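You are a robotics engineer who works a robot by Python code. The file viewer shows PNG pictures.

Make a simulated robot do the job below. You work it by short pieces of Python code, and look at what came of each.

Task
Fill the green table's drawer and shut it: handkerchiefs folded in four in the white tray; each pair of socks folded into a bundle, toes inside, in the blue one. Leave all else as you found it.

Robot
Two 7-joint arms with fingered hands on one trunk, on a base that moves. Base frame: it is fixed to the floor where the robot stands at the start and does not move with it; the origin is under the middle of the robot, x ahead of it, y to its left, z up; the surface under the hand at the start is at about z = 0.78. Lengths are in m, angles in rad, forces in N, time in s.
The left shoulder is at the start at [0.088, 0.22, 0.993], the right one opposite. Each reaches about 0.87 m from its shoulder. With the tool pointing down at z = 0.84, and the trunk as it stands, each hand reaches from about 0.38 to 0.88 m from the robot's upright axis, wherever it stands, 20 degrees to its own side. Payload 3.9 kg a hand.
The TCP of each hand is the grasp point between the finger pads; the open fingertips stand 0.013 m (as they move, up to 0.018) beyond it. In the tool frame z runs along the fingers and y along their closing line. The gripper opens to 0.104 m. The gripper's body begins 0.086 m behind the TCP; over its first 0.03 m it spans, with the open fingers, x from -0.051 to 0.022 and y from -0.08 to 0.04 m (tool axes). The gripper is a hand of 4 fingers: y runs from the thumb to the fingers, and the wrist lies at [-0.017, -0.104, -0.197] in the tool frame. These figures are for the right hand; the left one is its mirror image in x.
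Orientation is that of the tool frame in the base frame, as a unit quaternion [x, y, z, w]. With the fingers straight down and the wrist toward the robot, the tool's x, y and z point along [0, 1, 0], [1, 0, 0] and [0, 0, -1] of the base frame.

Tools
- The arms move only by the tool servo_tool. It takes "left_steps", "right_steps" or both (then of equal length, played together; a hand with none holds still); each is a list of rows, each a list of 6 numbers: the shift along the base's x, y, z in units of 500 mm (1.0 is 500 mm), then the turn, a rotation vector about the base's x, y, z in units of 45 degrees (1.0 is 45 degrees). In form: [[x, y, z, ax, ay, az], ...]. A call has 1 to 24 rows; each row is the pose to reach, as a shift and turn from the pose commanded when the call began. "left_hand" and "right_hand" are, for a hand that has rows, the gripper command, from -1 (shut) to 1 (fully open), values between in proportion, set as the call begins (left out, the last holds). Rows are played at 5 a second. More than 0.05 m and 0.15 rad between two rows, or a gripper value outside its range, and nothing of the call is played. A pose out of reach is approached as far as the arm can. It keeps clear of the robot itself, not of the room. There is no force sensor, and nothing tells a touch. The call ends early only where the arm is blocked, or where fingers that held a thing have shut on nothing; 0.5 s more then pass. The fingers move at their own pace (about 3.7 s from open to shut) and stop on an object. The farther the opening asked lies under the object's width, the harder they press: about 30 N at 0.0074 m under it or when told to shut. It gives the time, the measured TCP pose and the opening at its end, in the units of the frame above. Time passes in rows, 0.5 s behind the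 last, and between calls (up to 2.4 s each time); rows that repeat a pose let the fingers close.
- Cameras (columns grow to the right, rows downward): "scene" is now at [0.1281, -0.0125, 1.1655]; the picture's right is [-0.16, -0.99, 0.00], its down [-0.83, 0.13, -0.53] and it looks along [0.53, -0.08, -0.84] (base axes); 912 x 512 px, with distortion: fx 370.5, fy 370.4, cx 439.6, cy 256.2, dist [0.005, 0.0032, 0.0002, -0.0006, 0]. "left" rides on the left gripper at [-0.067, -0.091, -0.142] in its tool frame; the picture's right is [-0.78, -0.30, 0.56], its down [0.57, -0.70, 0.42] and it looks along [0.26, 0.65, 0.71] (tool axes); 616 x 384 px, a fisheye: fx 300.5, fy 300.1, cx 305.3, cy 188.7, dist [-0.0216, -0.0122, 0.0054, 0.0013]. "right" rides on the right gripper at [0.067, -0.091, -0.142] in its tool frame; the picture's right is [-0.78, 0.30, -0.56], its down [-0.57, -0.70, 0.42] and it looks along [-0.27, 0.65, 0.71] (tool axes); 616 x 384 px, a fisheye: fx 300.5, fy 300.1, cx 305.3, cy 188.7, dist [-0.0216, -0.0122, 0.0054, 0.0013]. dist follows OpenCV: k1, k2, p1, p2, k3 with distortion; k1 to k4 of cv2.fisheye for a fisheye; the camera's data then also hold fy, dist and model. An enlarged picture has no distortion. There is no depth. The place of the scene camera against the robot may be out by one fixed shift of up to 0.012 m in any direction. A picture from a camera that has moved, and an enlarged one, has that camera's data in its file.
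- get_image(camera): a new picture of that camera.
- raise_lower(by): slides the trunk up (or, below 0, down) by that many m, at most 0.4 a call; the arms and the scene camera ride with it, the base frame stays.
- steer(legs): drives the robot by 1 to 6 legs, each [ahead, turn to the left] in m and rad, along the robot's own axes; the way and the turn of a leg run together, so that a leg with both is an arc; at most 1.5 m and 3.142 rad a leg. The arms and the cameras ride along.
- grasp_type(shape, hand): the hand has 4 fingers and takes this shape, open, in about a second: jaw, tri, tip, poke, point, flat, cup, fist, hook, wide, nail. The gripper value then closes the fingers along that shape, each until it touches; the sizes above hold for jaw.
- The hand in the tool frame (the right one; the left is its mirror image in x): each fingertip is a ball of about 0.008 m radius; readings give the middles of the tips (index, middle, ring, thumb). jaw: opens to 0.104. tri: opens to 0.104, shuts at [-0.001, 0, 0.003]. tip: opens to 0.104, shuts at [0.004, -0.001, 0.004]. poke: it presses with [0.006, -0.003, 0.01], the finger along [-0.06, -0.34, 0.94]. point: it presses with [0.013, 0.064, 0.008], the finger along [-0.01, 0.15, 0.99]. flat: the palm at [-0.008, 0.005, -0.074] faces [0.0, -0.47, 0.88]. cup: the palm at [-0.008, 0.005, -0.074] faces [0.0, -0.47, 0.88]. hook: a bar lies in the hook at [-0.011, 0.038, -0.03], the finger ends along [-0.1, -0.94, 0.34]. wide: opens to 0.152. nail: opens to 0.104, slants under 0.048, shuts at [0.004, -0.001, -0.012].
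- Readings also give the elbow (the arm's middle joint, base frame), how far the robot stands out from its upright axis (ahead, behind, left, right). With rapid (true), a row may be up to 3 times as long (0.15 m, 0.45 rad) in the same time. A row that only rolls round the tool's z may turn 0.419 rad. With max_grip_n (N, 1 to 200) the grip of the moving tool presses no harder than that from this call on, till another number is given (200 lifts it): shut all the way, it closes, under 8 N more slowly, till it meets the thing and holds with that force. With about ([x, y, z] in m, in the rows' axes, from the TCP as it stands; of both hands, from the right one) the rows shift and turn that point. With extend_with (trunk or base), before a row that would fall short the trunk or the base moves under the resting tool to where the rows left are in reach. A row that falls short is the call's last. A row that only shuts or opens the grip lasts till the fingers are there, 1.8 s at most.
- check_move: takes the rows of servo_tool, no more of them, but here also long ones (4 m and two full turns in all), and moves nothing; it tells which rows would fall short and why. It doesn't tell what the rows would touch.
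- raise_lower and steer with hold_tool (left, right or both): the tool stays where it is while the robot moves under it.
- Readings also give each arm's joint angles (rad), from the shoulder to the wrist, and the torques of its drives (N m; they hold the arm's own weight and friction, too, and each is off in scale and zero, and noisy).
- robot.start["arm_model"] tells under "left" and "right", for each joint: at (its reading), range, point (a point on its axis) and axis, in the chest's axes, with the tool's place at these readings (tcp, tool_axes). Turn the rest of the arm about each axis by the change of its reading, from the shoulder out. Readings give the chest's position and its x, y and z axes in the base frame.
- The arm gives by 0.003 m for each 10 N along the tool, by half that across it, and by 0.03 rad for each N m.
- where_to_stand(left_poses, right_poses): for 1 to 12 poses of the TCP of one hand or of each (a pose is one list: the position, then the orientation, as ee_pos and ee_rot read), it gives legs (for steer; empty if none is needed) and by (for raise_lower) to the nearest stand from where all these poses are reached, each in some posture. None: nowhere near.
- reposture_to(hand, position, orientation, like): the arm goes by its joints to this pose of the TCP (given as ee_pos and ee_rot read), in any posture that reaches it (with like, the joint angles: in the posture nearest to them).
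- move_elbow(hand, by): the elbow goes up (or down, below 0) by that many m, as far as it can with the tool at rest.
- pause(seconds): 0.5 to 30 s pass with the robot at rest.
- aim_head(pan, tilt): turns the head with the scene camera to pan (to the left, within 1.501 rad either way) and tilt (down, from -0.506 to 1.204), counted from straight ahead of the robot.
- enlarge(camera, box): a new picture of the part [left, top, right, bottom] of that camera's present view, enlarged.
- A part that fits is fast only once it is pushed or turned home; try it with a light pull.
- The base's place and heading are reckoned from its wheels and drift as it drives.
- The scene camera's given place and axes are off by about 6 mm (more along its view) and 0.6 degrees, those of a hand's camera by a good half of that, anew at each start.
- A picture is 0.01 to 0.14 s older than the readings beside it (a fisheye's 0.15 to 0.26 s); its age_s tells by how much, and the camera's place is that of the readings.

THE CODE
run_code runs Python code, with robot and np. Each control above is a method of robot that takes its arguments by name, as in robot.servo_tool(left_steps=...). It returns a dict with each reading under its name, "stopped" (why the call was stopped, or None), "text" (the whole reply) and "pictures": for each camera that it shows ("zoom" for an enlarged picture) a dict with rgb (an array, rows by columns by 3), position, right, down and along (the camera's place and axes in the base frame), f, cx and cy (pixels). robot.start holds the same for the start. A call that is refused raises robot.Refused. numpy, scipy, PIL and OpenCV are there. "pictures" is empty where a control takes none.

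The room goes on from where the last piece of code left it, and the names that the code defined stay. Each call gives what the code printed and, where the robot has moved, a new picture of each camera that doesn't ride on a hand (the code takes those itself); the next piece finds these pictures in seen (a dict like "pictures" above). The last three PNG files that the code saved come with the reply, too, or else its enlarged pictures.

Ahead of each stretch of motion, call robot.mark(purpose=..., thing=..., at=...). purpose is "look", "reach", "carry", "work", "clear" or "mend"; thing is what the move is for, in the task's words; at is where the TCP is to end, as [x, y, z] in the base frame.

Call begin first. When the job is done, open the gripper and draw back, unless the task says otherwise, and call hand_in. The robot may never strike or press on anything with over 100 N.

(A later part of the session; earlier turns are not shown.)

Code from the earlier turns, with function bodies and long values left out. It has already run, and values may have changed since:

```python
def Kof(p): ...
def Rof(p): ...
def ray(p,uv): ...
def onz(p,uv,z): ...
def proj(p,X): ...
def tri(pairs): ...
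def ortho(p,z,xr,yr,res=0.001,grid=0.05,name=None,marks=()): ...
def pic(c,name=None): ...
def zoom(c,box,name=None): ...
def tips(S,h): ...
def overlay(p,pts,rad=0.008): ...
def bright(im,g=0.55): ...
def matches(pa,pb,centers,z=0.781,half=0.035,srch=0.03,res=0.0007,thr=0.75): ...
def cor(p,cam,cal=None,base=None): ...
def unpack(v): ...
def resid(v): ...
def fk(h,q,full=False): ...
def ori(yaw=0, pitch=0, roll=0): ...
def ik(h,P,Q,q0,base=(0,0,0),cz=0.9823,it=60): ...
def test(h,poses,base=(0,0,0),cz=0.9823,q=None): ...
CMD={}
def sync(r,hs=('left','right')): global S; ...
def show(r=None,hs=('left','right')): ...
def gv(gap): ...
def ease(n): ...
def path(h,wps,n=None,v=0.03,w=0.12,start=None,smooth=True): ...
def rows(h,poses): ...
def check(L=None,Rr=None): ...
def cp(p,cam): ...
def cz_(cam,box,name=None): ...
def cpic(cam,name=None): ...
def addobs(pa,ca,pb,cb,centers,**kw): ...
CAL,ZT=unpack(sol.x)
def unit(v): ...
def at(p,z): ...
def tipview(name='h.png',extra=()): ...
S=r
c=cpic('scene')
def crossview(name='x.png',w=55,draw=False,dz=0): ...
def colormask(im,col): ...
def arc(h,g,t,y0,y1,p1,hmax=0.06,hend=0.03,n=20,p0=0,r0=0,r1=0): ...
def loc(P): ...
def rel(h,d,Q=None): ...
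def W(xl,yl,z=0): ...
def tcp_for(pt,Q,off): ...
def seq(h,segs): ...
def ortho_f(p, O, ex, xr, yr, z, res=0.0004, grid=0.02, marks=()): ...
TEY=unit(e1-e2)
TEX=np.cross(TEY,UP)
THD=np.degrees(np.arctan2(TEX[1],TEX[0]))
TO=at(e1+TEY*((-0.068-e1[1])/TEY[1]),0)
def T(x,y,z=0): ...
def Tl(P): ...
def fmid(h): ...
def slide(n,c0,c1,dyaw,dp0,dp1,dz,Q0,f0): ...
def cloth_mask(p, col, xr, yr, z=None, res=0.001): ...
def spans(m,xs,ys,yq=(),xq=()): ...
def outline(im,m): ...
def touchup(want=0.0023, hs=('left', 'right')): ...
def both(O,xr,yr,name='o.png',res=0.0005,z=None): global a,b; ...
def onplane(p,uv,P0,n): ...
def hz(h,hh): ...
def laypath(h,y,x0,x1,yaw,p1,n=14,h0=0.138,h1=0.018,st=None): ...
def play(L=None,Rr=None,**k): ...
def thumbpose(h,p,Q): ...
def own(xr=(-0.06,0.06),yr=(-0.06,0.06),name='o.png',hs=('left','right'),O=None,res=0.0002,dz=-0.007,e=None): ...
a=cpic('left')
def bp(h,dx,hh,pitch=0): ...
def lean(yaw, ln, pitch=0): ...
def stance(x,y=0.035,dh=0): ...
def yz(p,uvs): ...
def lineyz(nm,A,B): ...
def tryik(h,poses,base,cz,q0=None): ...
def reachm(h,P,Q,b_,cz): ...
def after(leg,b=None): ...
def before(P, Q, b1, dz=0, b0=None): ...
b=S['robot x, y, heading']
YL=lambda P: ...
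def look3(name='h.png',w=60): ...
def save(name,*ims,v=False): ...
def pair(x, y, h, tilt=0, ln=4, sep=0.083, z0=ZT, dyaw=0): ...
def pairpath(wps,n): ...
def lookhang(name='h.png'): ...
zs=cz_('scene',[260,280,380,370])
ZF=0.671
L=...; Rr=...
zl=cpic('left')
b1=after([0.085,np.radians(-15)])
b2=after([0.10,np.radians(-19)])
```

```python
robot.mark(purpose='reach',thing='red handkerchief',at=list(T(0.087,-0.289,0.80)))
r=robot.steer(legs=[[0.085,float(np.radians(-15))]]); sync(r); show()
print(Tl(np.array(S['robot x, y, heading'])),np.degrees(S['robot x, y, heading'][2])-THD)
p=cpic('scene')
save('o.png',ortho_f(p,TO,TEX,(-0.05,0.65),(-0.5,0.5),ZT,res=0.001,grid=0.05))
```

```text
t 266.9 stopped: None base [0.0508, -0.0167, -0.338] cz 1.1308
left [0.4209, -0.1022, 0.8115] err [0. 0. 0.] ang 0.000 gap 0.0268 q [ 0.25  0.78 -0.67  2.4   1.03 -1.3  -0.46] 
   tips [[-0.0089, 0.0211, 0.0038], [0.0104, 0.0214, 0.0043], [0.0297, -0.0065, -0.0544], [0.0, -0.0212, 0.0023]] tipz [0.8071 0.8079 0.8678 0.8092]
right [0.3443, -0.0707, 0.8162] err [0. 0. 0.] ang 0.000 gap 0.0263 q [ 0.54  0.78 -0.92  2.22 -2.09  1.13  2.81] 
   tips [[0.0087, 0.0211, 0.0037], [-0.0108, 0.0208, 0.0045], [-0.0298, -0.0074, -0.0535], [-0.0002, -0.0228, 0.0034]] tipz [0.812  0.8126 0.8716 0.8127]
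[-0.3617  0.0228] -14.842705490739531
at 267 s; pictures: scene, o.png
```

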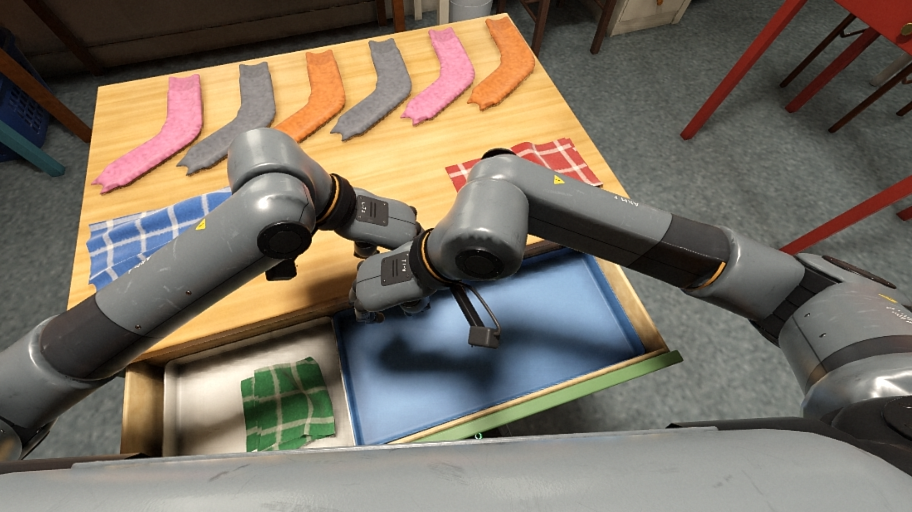

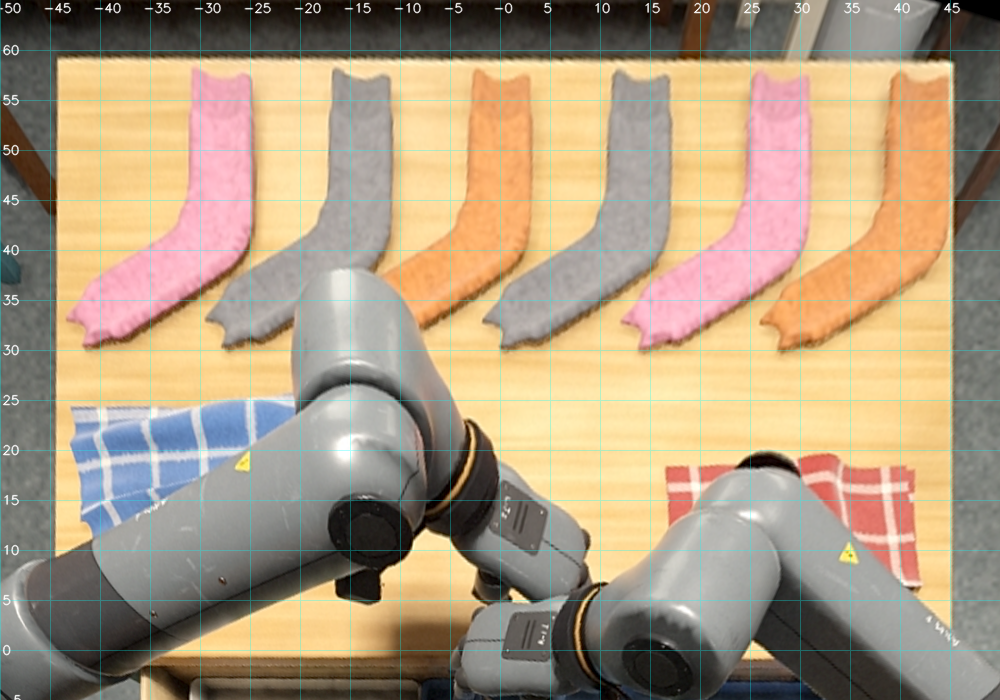

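```python
QL=ori(THD-90); QR=ori(THD+90)
PL=T(0.166,-0.291,0)-at(CAL['left'][6:9],0); PR=T(0.084,-0.293,0)-at(CAL['right'][6:9],0)
L=path('left',[(T(0.09,-0.15,0.84),ori(THD-96)),(at(PL,0.82),QL)],n=13)
Rr=path('right',[(T(0.003,-0.14,0.845),ori(THD+85)),(at(PR,0.825),QR)],n=13)
check(L,Rr)
```

```text
every row is in reach
left fingertips at the last pose, as now bent (base frame): [[0.541, -0.395, 0.816], [0.561, -0.396, 0.816], [0.582, -0.37, 0.874], [0.553, -0.352, 0.817]]
right fingertips at the last pose, as now bent (base frame): [[0.463, -0.343, 0.821], [0.483, -0.345, 0.821], [0.5, -0.374, 0.879], [0.469, -0.387, 0.822]]
at 267 s; pictures: scene
```

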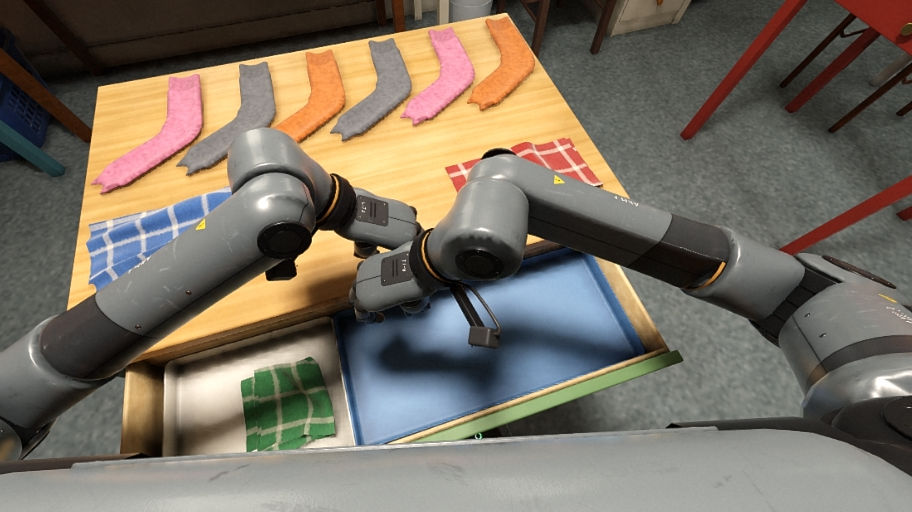

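```python
play(L,Rr)
def view3(xr,yr,z=None,name='o.png',res=0.0005):
    global a,b,c
    z=ZT+0.002 if z is None else z
    a=cpic('left');b=cpic('right'); p0=cpic('scene')
    cs=np.array([T(x,y,z) for x in xr for y in yr]); uv=proj(p0,cs)
    lo=np.maximum(uv.min(0)-4,0); hi=np.minimum(uv.max(0)+4,[911,511])
    c=cz_('scene',[lo[0],lo[1],hi[0],hi[1]])
    mk=np.r_[tips(S,'left')[[0,1,3]]+CAL['left'][6:9],tips(S,'right')[[0,1,3]]+CAL['right'][6:9]]
    save(name,*[ortho_f(p,TO,TEX,xr,(-yr[1],-yr[0]),z,res=res,marks=mk) for p in (a,b,c)])
view3((0.04,0.24),(-0.44,-0.14))
```

```text
t 270.0 stopped: None base [0.0508, -0.0167, -0.339] cz 1.1305
left [0.5512, -0.3736, 0.8202] err [-0.9  0.8  0.2] ang 0.006 gap 0.0268 q [ 1.03  0.11 -0.87  1.2   1.05 -1.11 -0.3 ] 
   tips [[-0.0089, 0.0211, 0.0038], [0.0104, 0.0214, 0.0043], [0.0297, -0.0065, -0.0544], [0.0, -0.0212, 0.0023]] tipz [0.8163 0.8158 0.8746 0.818 ]
right [0.47, -0.3647, 0.8252] err [-0.8  0.4  0.2] ang 0.006 gap 0.0263 q [ 0.65  0.98 -0.67  1.39 -1.34  1.45  1.62] 
   tips [[0.0087, 0.0211, 0.0037], [-0.0108, 0.0208, 0.0045], [-0.0298, -0.0074, -0.0535], [-0.0002, -0.0228, 0.0034]] tipz [0.8216 0.8207 0.8786 0.8218]
at 270 s; pictures: scene, o.png
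```

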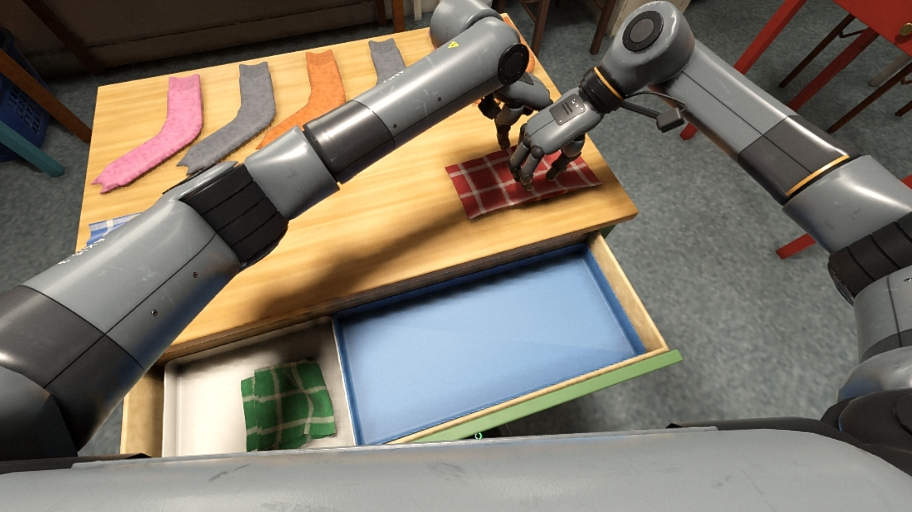

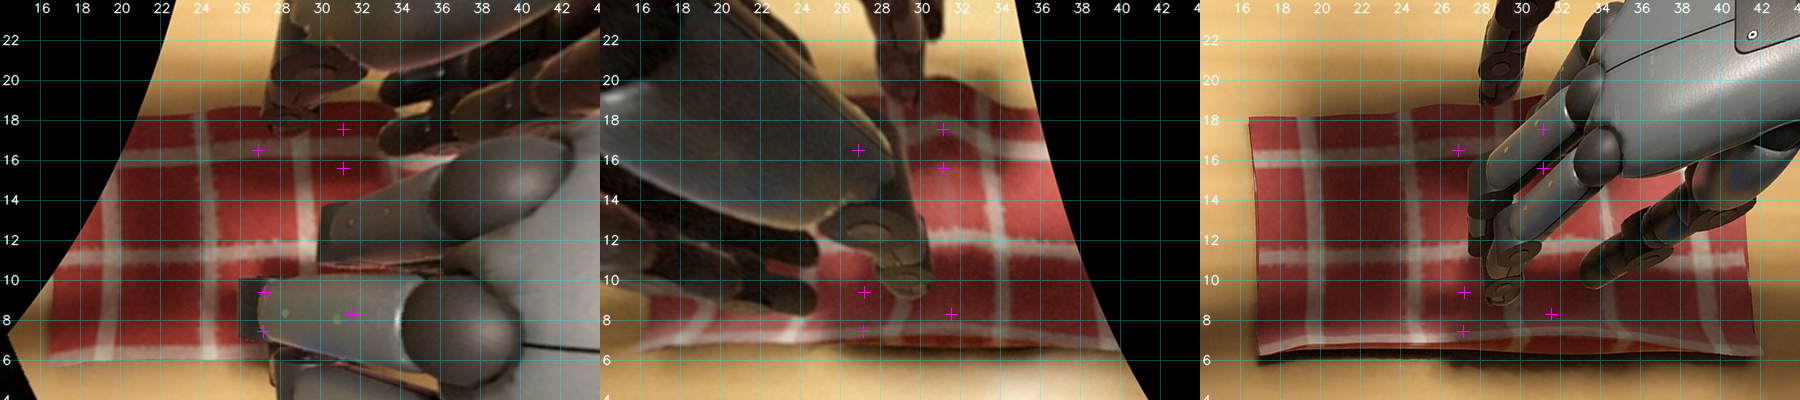

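```python
PL=PL-0.006*TEX+0.001*TEY; PR=PR-0.006*TEX+0.002*TEY
QL2=ori(THD-90,2); QR2=ori(THD+90,1.0)
play(path('left',[(at(PL,0.7845),QL2)],n=5),path('right',[(at(PR,0.789),QR2)],n=5))
```

```text
t 271.5 stopped: None base [0.0508, -0.0167, -0.339] cz 1.1309
left [0.5444, -0.3731, 0.7892] err [-1.8 -0.2  4.7] ang 0.005 gap 0.0272 q [ 0.96  0.1  -0.9   1.2   1.02 -1.03 -0.32] 
   tips [[-0.0089, 0.0211, 0.0038], [0.0104, 0.0214, 0.0043], [0.0297, -0.0065, -0.0544], [0.0008, -0.0207, 0.0031]] tipz [0.7861 0.7857 0.8434 0.7854]
right [0.4649, -0.3626, 0.7941] err [-0.1  0.1  5.1] ang 0.011 gap 0.0268 q [ 0.6   0.96 -0.69  1.37 -1.35  1.4   1.57] 
   tips [[0.0087, 0.0211, 0.0037], [-0.0108, 0.0208, 0.0045], [-0.0298, -0.0074, -0.0535], [-0.0013, -0.0237, 0.0033]] tipz [0.7906 0.79   0.8478 0.7905]
at 272 s; pictures: scene
```

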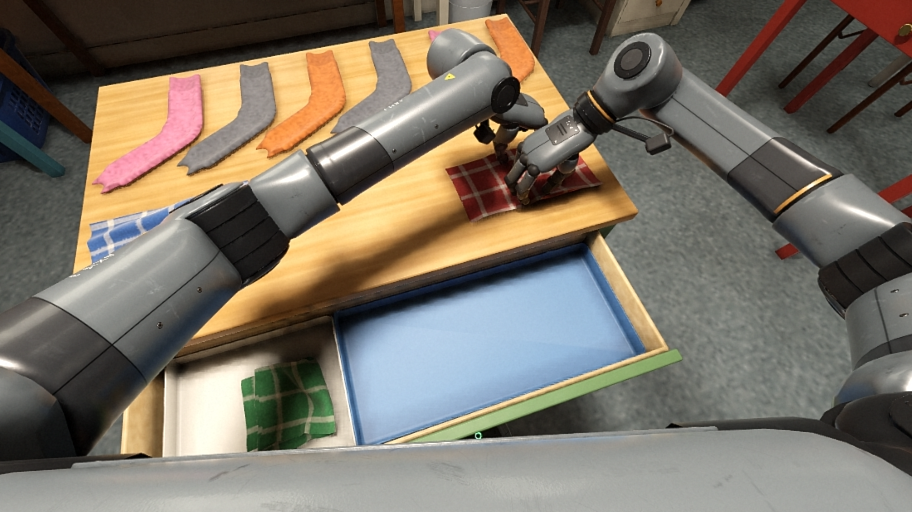

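```python
robot.mark(purpose='work',thing='red handkerchief',at=list(at(PR,0.822)))
play([CMD['left']]*2,[CMD['right']]*2,gl=0,gr=0,max_grip_n=15)
play(path('left',[(at(PL,0.818),QL)],n=4),path('right',[(at(PR,0.823),QR)],n=4))
look3(w=90)
```

```text
t 274.0 stopped: None base [0.0507, -0.0167, -0.339] cz 1.1304
left [0.543, -0.3739, 0.7899] err [-3.2 -1.   5.4] ang 0.003 gap 0.0 q [ 0.96  0.1  -0.89  1.2   1.02 -1.03 -0.32] 
   tips [[-0.0072, -0.0003, 0.0028], [0.0109, 0.0006, 0.0033], [0.0305, -0.0072, -0.0618], [0.0012, -0.0101, 0.0033]] tipz [0.7871 0.7866 0.8514 0.7862]
right [0.4646, -0.3626, 0.7941] err [-0.4  0.1  5.1] ang 0.011 gap 0.0 q [ 0.6   0.96 -0.69  1.37 -1.35  1.4   1.57] 
   tips [[0.0069, 0.0017, 0.0047], [-0.0111, 0.0009, 0.0026], [-0.0306, -0.0057, -0.0621], [-0.0008, -0.0116, 0.0025]] tipz [0.7894 0.7916 0.8564 0.7914]
t 275.3 stopped: None base [0.0508, -0.0167, -0.338] cz 1.1306
left [0.5438, -0.3731, 0.8179] err [-2.4 -0.2 -0.1] ang 0.002 gap 0.0 q [ 1.    0.12 -0.88  1.24  1.02 -1.11 -0.27] 
   tips [[-0.0072, -0.0003, 0.0028], [0.0109, 0.0006, 0.0033], [0.0303, -0.0035, -0.0649], [0.0011, -0.0086, 0.003]] tipz [0.8151 0.8146 0.8829 0.8149]
right [0.4652, -0.3629, 0.8234] err [ 0.2 -0.2  0.4] ang 0.004 gap 0.0 q [ 0.64  1.   -0.68  1.42 -1.33  1.44  1.63] 
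   tips [[0.0069, 0.0017, 0.0047], [-0.0111, 0.0009, 0.0026], [-0.0295, -0.005, -0.0644], [-0.0008, -0.0116, 0.0025]] tipz [0.8187 0.8208 0.8877 0.8209]
at 276 s; pictures: scene, h.png
```

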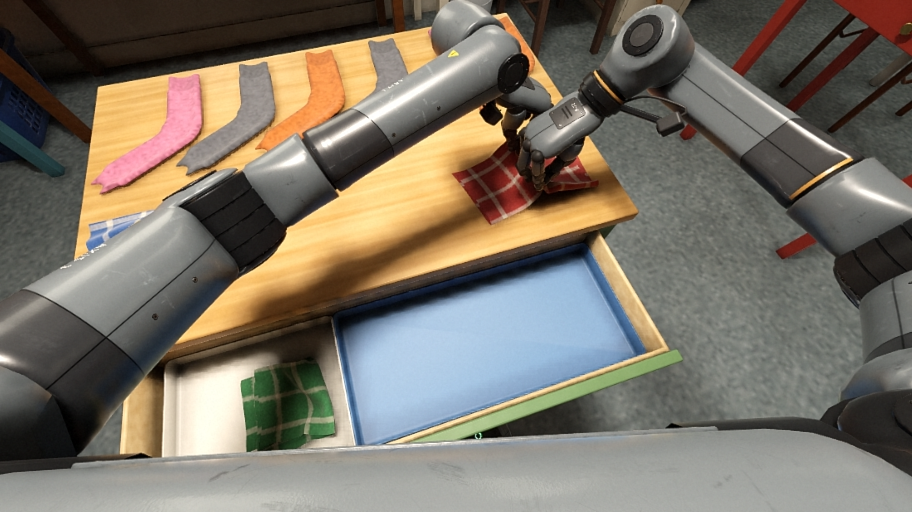

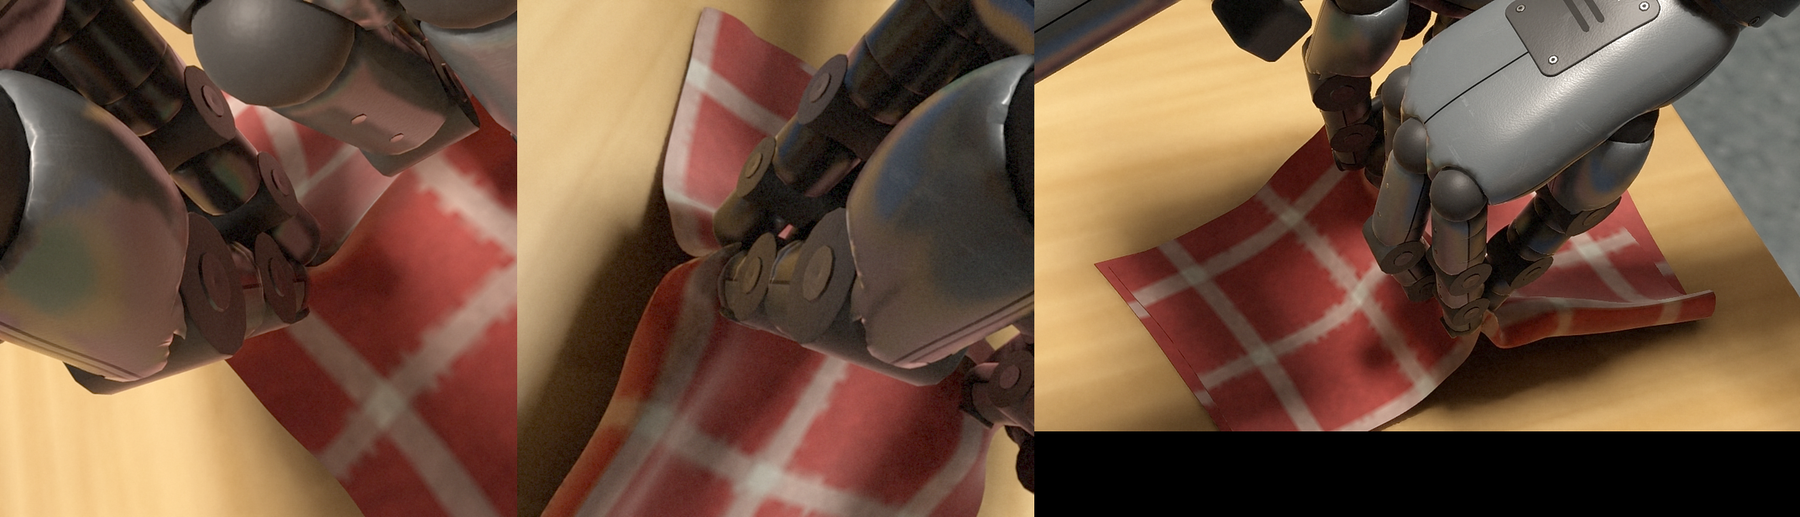

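```python
robot.mark(purpose='carry',thing='red handkerchief',at=list(T(-0.07,0.30,0.70)))
L,Rr=pairpath([pair(0.162,-0.288,0.11,ln=1),pair(0.15,-0.27,0.15,ln=3),pair(0.09,-0.15,0.155)],14)
check(L,Rr); play(L,Rr)
lookhang()
```

```text
every row is in reach
left fingertips at the last pose, as now bent (base frame): [[0.478, -0.227, 0.93], [0.496, -0.229, 0.931], [0.51, -0.226, 1.0], [0.487, -0.219, 0.931]]
right fingertips at the last pose, as now bent (base frame): [[0.396, -0.216, 0.934], [0.414, -0.218, 0.936], [0.428, -0.225, 1.004], [0.403, -0.229, 0.936]]
t 278.7 stopped: None base [0.0508, -0.0167, -0.339] cz 1.1307
left [0.4841, -0.2265, 0.9334] err [-1.4  1.2  0.3] ang 0.001 gap 0.0 q [ 0.83  0.58 -0.77  2.12  1.05 -1.39  0.03] 
   tips [[-0.0072, -0.0003, 0.0028], [0.0109, 0.0006, 0.0033], [0.0303, -0.0035, -0.0649], [0.0016, -0.009, 0.003]] tipz [0.9301 0.9309 1.0003 0.9305]
right [0.4023, -0.2179, 0.938] err [-0.9  0.4 -0.1] ang 0.004 gap 0.0 q [ 0.68  1.07 -0.61  2.   -1.36  1.35  2.18] 
   tips [[0.0069, 0.0017, 0.0047], [-0.0111, 0.0009, 0.0026], [-0.0295, -0.005, -0.0644], [-0.0008, -0.0116, 0.0025]] tipz [0.9328 0.9362 1.0043 0.9356]
at 279 s; pictures: scene, h.png
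```

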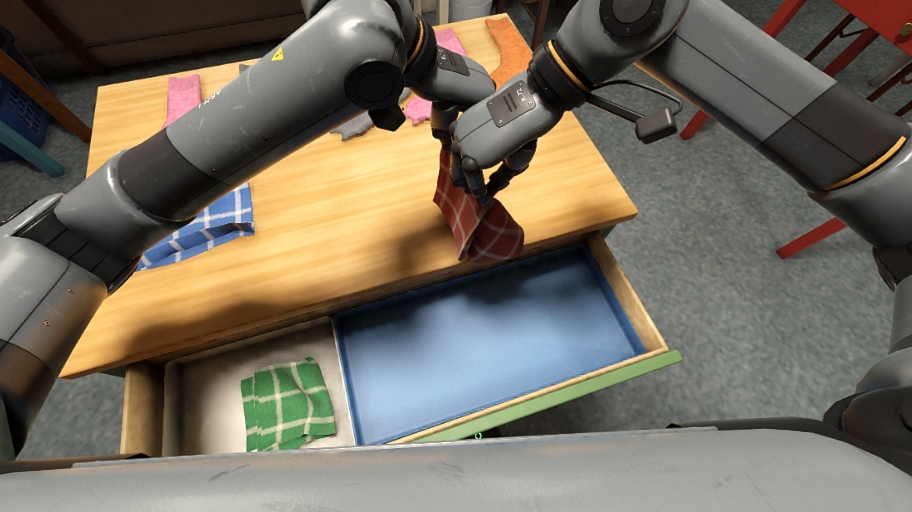

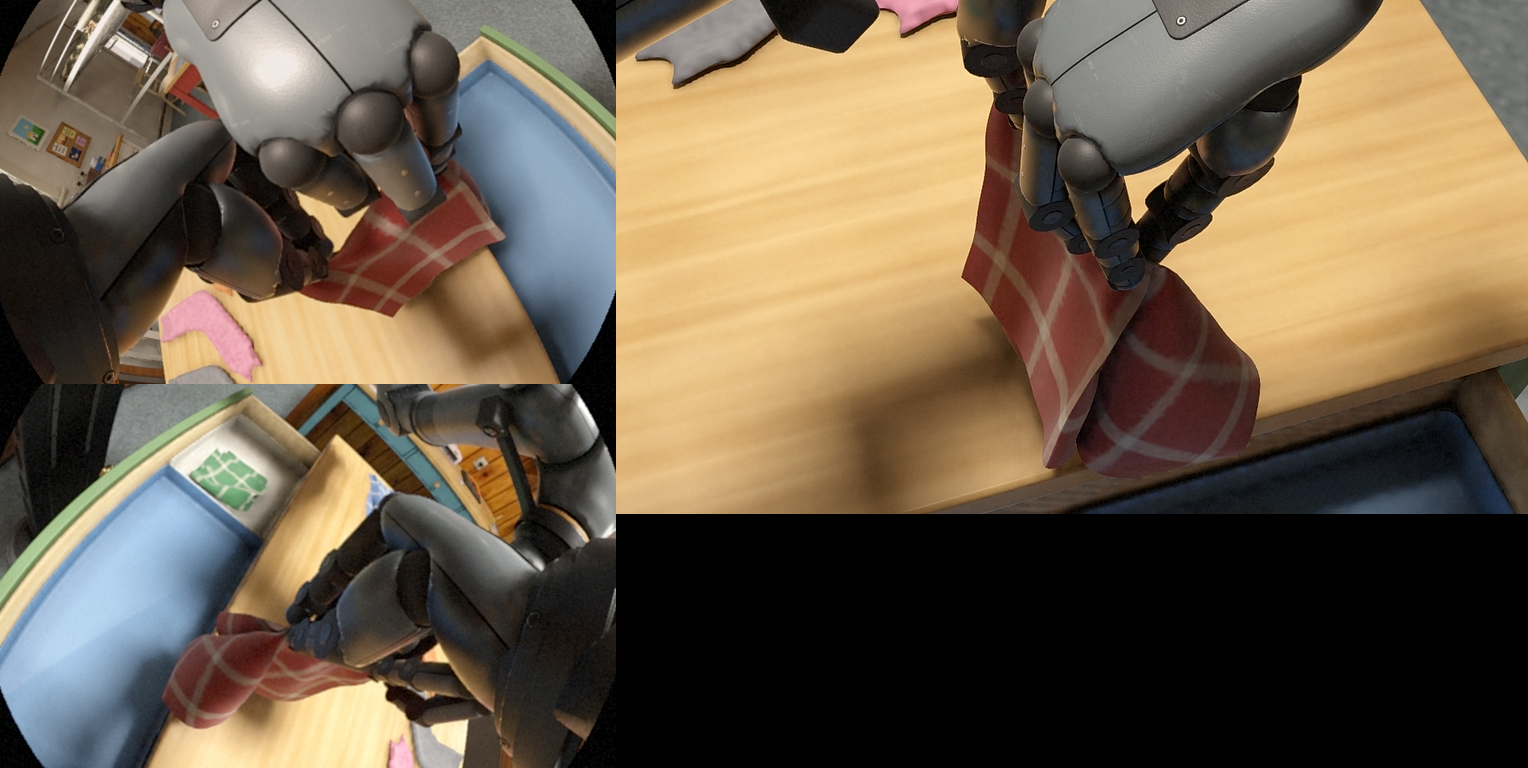

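```python
zl=cz_('left',[290,130,520,360]); zr=cz_('right',[150,170,364,384]); zs=cz_('scene',[410,140,550,280])
save('h.png',bright(zl['rgb'],0.55),bright(zr['rgb'],0.55)); save('s.png',bright(zs['rgb'],0.55))
```

```text
at 280 s; pictures: h.png, s.png
```

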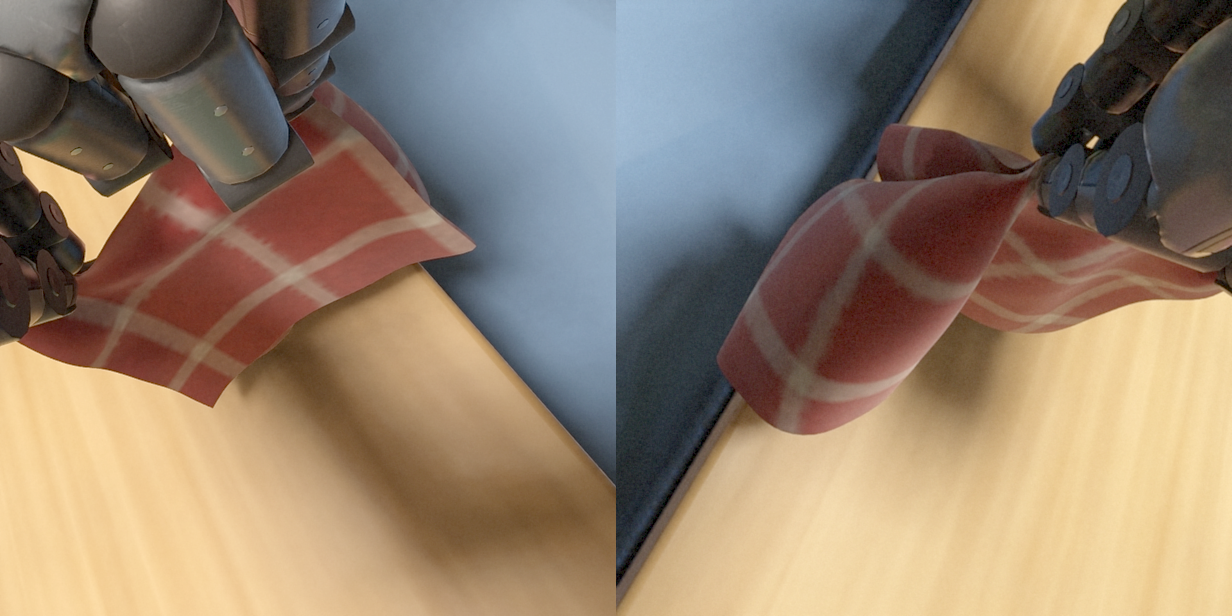

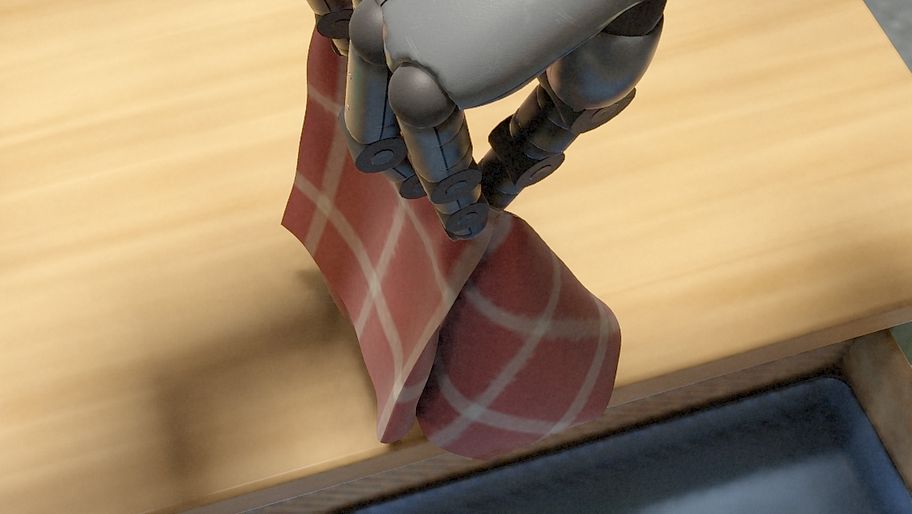

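```python
r=robot.steer(legs=[[-0.088,float(np.radians(15))]]); sync(r); show()
print(Tl(np.array(S['robot x, y, heading'])),np.degrees(S['robot x, y, heading'][2])-THD, Tl(CMD['left'][0]),Tl(CMD['right'][0]))
p=cpic('scene')
save('o.png',ortho_f(p,TO,TEX,(-0.05,0.65),(-0.5,0.5),ZT,res=0.001,grid=0.05))
L,Rr=pairpath([pair(-0.04,0.04,0.15),pair(-0.07,0.11,0.11),pair(-0.072,0.165,0.15,z0=ZF)],12)
L2,R2=pairpath([pair(-0.072,0.165,0.135,z0=ZF),pair(-0.072,0.215,0.108,tilt=-5,z0=ZF),pair(-0.072,0.27,0.065,tilt=-11,z0=ZF),pair(-0.072,0.305,0.022,tilt=-15,z0=ZF)],4)
check(L+L2,Rr+R2)
```

```text
t 282.2 stopped: None base [-0.0307, 0.0041, -0.079] cz 1.1308
left [0.4402, -0.0916, 0.9333] err [0. 0. 0.] ang 0.000 gap 0.0 q [ 0.83  0.58 -0.77  2.11  1.05 -1.39  0.03] 
   tips [[-0.0072, -0.0003, 0.0028], [0.0109, 0.0006, 0.0033], [0.0303, -0.0035, -0.0649], [0.0016, -0.0082, 0.0027]] tipz [0.93   0.9308 1.0001 0.9307]
right [0.359, -0.1038, 0.9382] err [0. 0. 0.] ang 0.000 gap 0.0 q [ 0.68  1.07 -0.6   2.   -1.36  1.35  2.17] 
   tips [[0.0069, 0.0017, 0.0047], [-0.0111, 0.0009, 0.0026], [-0.0295, -0.005, -0.0644], [-0.0009, -0.0103, 0.0031]] tipz [0.9331 0.9363 1.0044 0.9351]
[-0.4446  0.0372] -0.003098596851209834 [ 0.0324 -0.0211] [-0.0476 -0.0397]
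every row is in reach
left fingertips at the last pose, as now bent (base frame): [[0.353, 0.238, 0.691], [0.37, 0.237, 0.692], [0.386, 0.258, 0.758], [0.362, 0.245, 0.689]]
right fingertips at the last pose, as now bent (base frame): [[0.271, 0.25, 0.694], [0.289, 0.248, 0.696], [0.304, 0.259, 0.764], [0.278, 0.238, 0.699]]
at 283 s; pictures: scene, o.png
```

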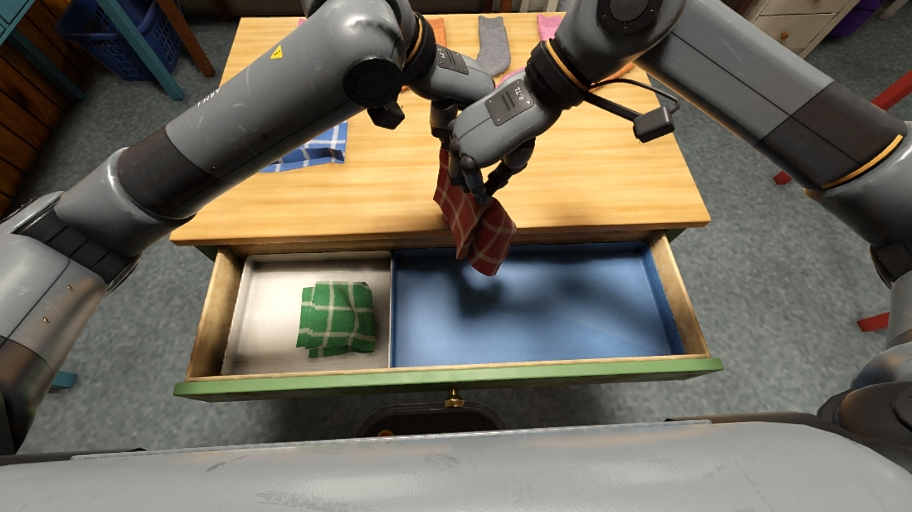

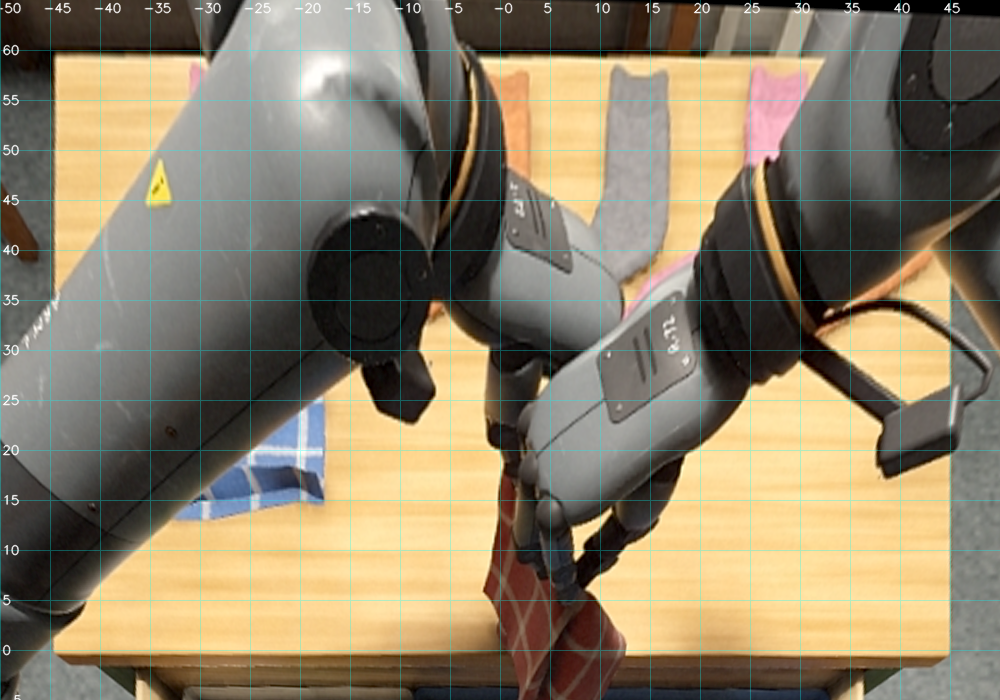

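```python
L,Rr=pairpath([pair(-0.04,0.04,0.15),pair(-0.07,0.11,0.105),pair(-0.072,0.165,0.158,z0=ZF)],14)
play(L,Rr)
zl=cz_('left',[290,130,520,360]); zr=cz_('right',[150,170,364,384]); zs=cz_('scene',[280,240,440,380])
save('h.png',bright(zl['rgb'],0.55),bright(zr['rgb'],0.55)); save('s.png',bright(zs['rgb'],0.55))
```

```text
t 289.0 stopped: None base [-0.0307, 0.0041, -0.079] cz 1.1312
left [0.3487, 0.0998, 0.8305] err [-0.1  0.7  1. ] ang 0.003 gap 0.0 q [ 0.03  0.9  -0.33  2.47  1.26 -1.37 -0.65] 
   tips [[-0.0071, 0.001, 0.0033], [0.0113, 0.0032, 0.0029], [0.0297, -0.0075, -0.0597], [0.0035, -0.0086, 0.0023]] tipz [0.8267 0.8284 0.8921 0.8285]
right [0.2657, 0.1098, 0.8345] err [-0.8  1.3  0. ] ang 0.003 gap 0.0 q [ 0.62  0.43 -0.94  2.08 -2.26  1.3   2.92] 
   tips [[0.0069, 0.0017, 0.0047], [-0.0111, 0.0009, 0.0026], [-0.0295, -0.005, -0.0644], [-0.0009, -0.0103, 0.0031]] tipz [0.8293 0.8327 0.9009 0.8315]
at 289 s; pictures: scene, h.png, s.png
```

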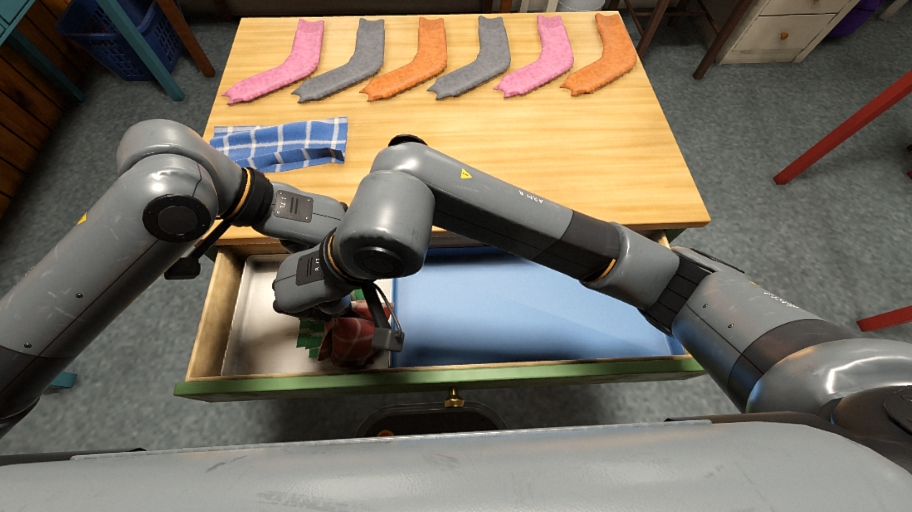

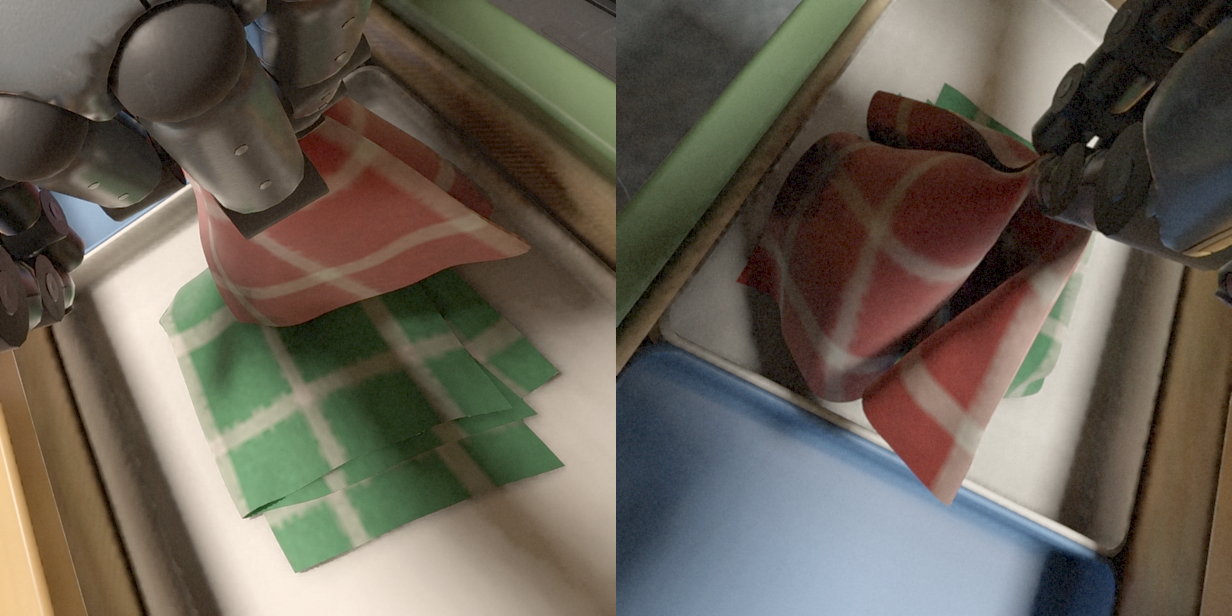

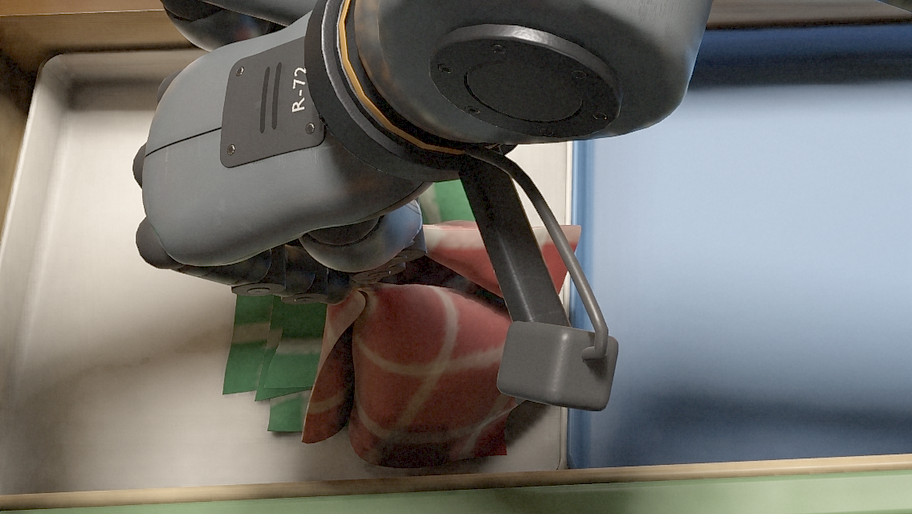

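```python
zl=cz_('left',[330,130,520,290]); zr=cz_('right',[170,180,350,360]); zs=cz_('scene',[305,290,405,375])
save('h.png',bright(zl['rgb'],0.5),bright(zr['rgb'],0.45)); save('s.png',bright(zs['rgb'],0.45))
```

```text
at 290 s; pictures: h.png, s.png
```

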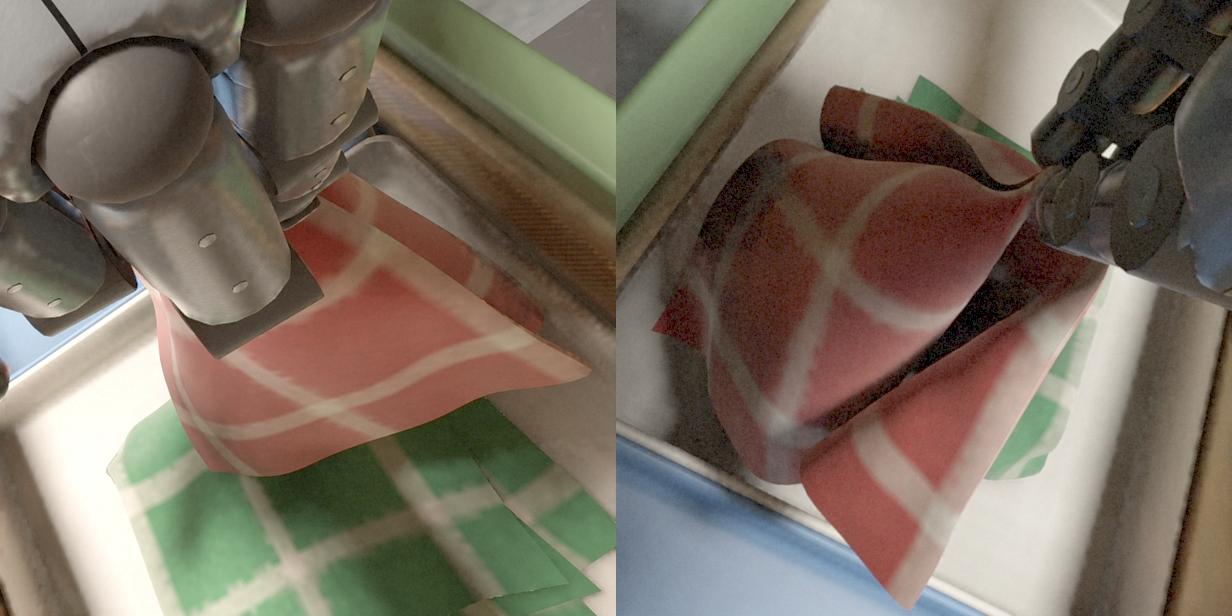

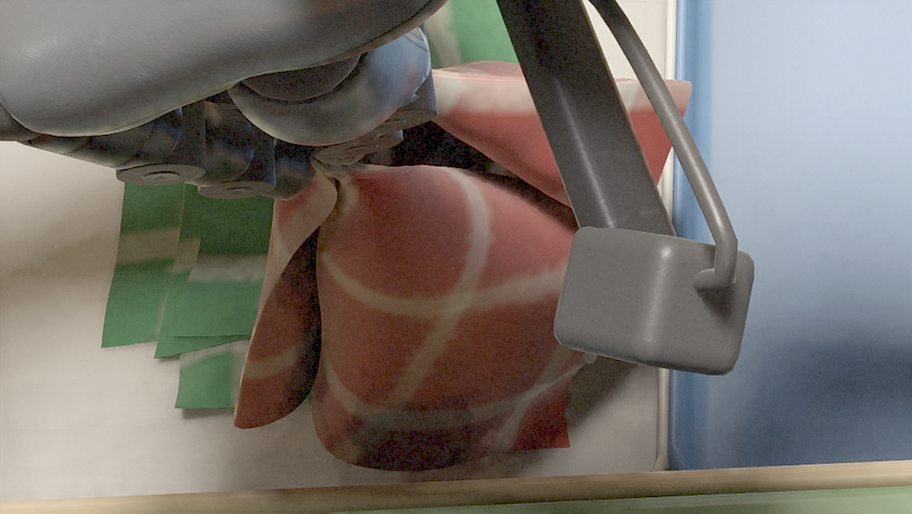

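```python
def t3(*prs):
    X=tri(list(prs)); e=None
    if isinstance(X,tuple): X,e=X[0],X[1:]
    return np.r_[Tl(X),X[2]].round(4),e
print('ridge tip',t3((zr,(907-616,608)),(zs,(690,82))))
print('corner',t3((zr,(653-616,329)),(zs,(569,446))))
print('left crease end',t3((zr,(832-616,86)),(zs,(237,427)),(zl,(590,374))))
print('stripe cross on ridge',t3((zr,(940-616,515)),(zs,(630,95))))
print(Tl(S['right_ee_pos']),S['right_ee_pos'][2])
```

```text
ridge tip (array([-0.1223,  0.0846,  0.76  ]), ([0.0001791344493401598, 0.0001791344493402053],))
corner (array([-0.1944,  0.127 ,  0.6711]), ([0.00023099430563336065, 0.0002309943056333959],))
left crease end (array([-0.196 ,  0.204 ,  0.7212]), ([0.0007598905987271123, 0.0006103237342329593, 0.0002718250294602094],))
stripe cross on ridge (array([-0.1306,  0.0998,  0.7751]), ([0.0018171216168761637, 0.0018171216168761217],))
[-0.1575  0.1659] 0.8345
at 290 s; pictures: none, as the robot has not moved
```

```python
Lx,Rx=L,Rr
print('max separation in the last move',max(np.linalg.norm(p[0]-q[0]) for p,q in zip(Lx,Rx)))
print([l for l in S['text'].split('\n') if 'allow' in l])
Rr=path('right',[(T(-0.14,0.15,0.90),lean(THD+92,4)),(T(-0.06,0.08,0.965),lean(THD+100,2,-4)),(T(0.04,0.0,0.98),ori(THD+115,-10))],n=14)
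L=path('left',[(T(-0.02,0.2,0.88),lean(THD-90,2)),(T(0.12,0.2,0.90),ori(THD-100))],n=14)
check(L,Rr)
for y in (115,130,145,160):
    print(y,robot.check_move(right_steps=rows('right',Rr[2::3]+[(Rr[-1][0],ori(THD+y,-10))]))['text'].split('\n')[0])
```

```text
max separation in the last move 0.08300055809863888
["left joints allow a turn about the tool's z of: [1.92, -0.175]", "right joints allow a turn about the tool's z of: [0.349, -1.396]"]
every row is in reach
left fingertips at the last pose, as now bent (base frame): [[0.537, 0.123, 0.897], [0.554, 0.116, 0.897], [0.575, 0.12, 0.959], [0.55, 0.13, 0.898]]
right fingertips at the last pose, as now bent (base frame): [[0.442, -0.072, 0.976], [0.459, -0.066, 0.977], [0.475, -0.054, 1.044], [0.454, -0.08, 0.979]]
115 every row is in reach
130 every row is in reach
145 every row is in reach
160 every row is in reach
at 290 s; pictures: scene
```

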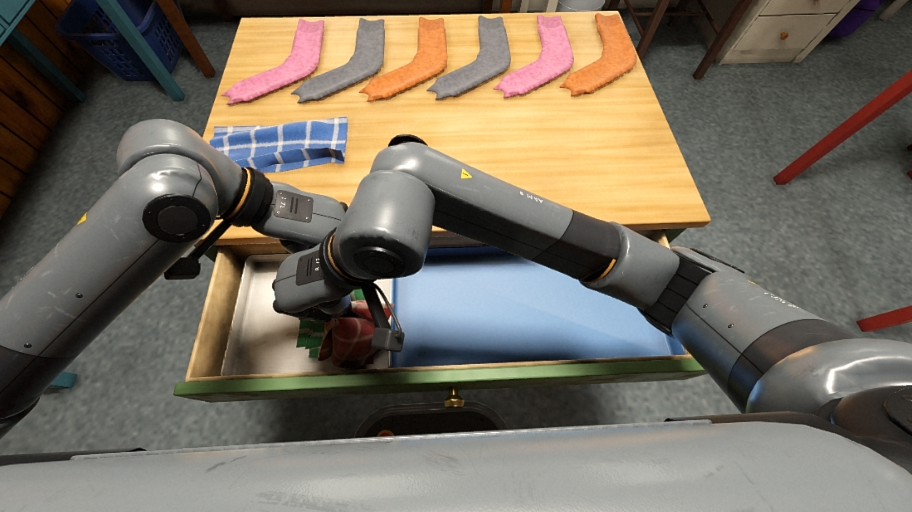

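```python
robot.mark(purpose='mend',thing='red handkerchief',at=list(T(0.04,0.0,0.98)))
Rr=path('right',[(T(-0.14,0.15,0.90),lean(THD+92,4)),(T(-0.06,0.08,0.965),lean(THD+110,2)),(T(0.04,0.0,0.98),ori(THD+140))],n=17)
L=path('left',[(T(-0.02,0.2,0.88),lean(THD-90,2)),(T(0.12,0.2,0.90),ori(THD-100))],n=15)
check(L+L[-1:]*2,Rr)
play(L,Rr,gl=0.04)
lookhang()
```

```text
every row is in reach
left fingertips at the last pose, as now bent (base frame): [[0.537, 0.123, 0.897], [0.554, 0.116, 0.897], [0.575, 0.12, 0.959], [0.55, 0.13, 0.898]]
right fingertips at the last pose, as now bent (base frame): [[0.443, -0.074, 0.976], [0.456, -0.062, 0.977], [0.474, -0.053, 1.044], [0.457, -0.077, 0.977]]
t 293.7 stopped: None base [-0.0307, 0.0041, -0.079] cz 1.1307
left [0.5446, 0.1228, 0.8998] err [-0.4  0.9 -0.2] ang 0.005 gap 0.04 q [ 0.74  0.75 -0.38  1.63  1.6  -1.68 -0.99] 
   tips [[-0.009, 0.0281, 0.004], [0.0116, 0.0276, 0.0045], [0.0298, -0.0071, -0.0545], [0.0001, -0.0284, 0.0029]] tipz [0.8958 0.8953 0.9543 0.8969]
right [0.4491, -0.0703, 0.9798] err [-0.4  0.9 -0.2] ang 0.001 gap 0.0 q [ 1.15  0.68 -0.83  1.32 -1.24  1.81  1.6 ] 
   tips [[0.0069, 0.0017, 0.0047], [-0.0111, 0.0009, 0.0026], [-0.0295, -0.005, -0.0644], [-0.0009, -0.0103, 0.0031]] tipz [0.9751 0.9772 1.0442 0.9767]
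at 294 s; pictures: scene, h.png
```

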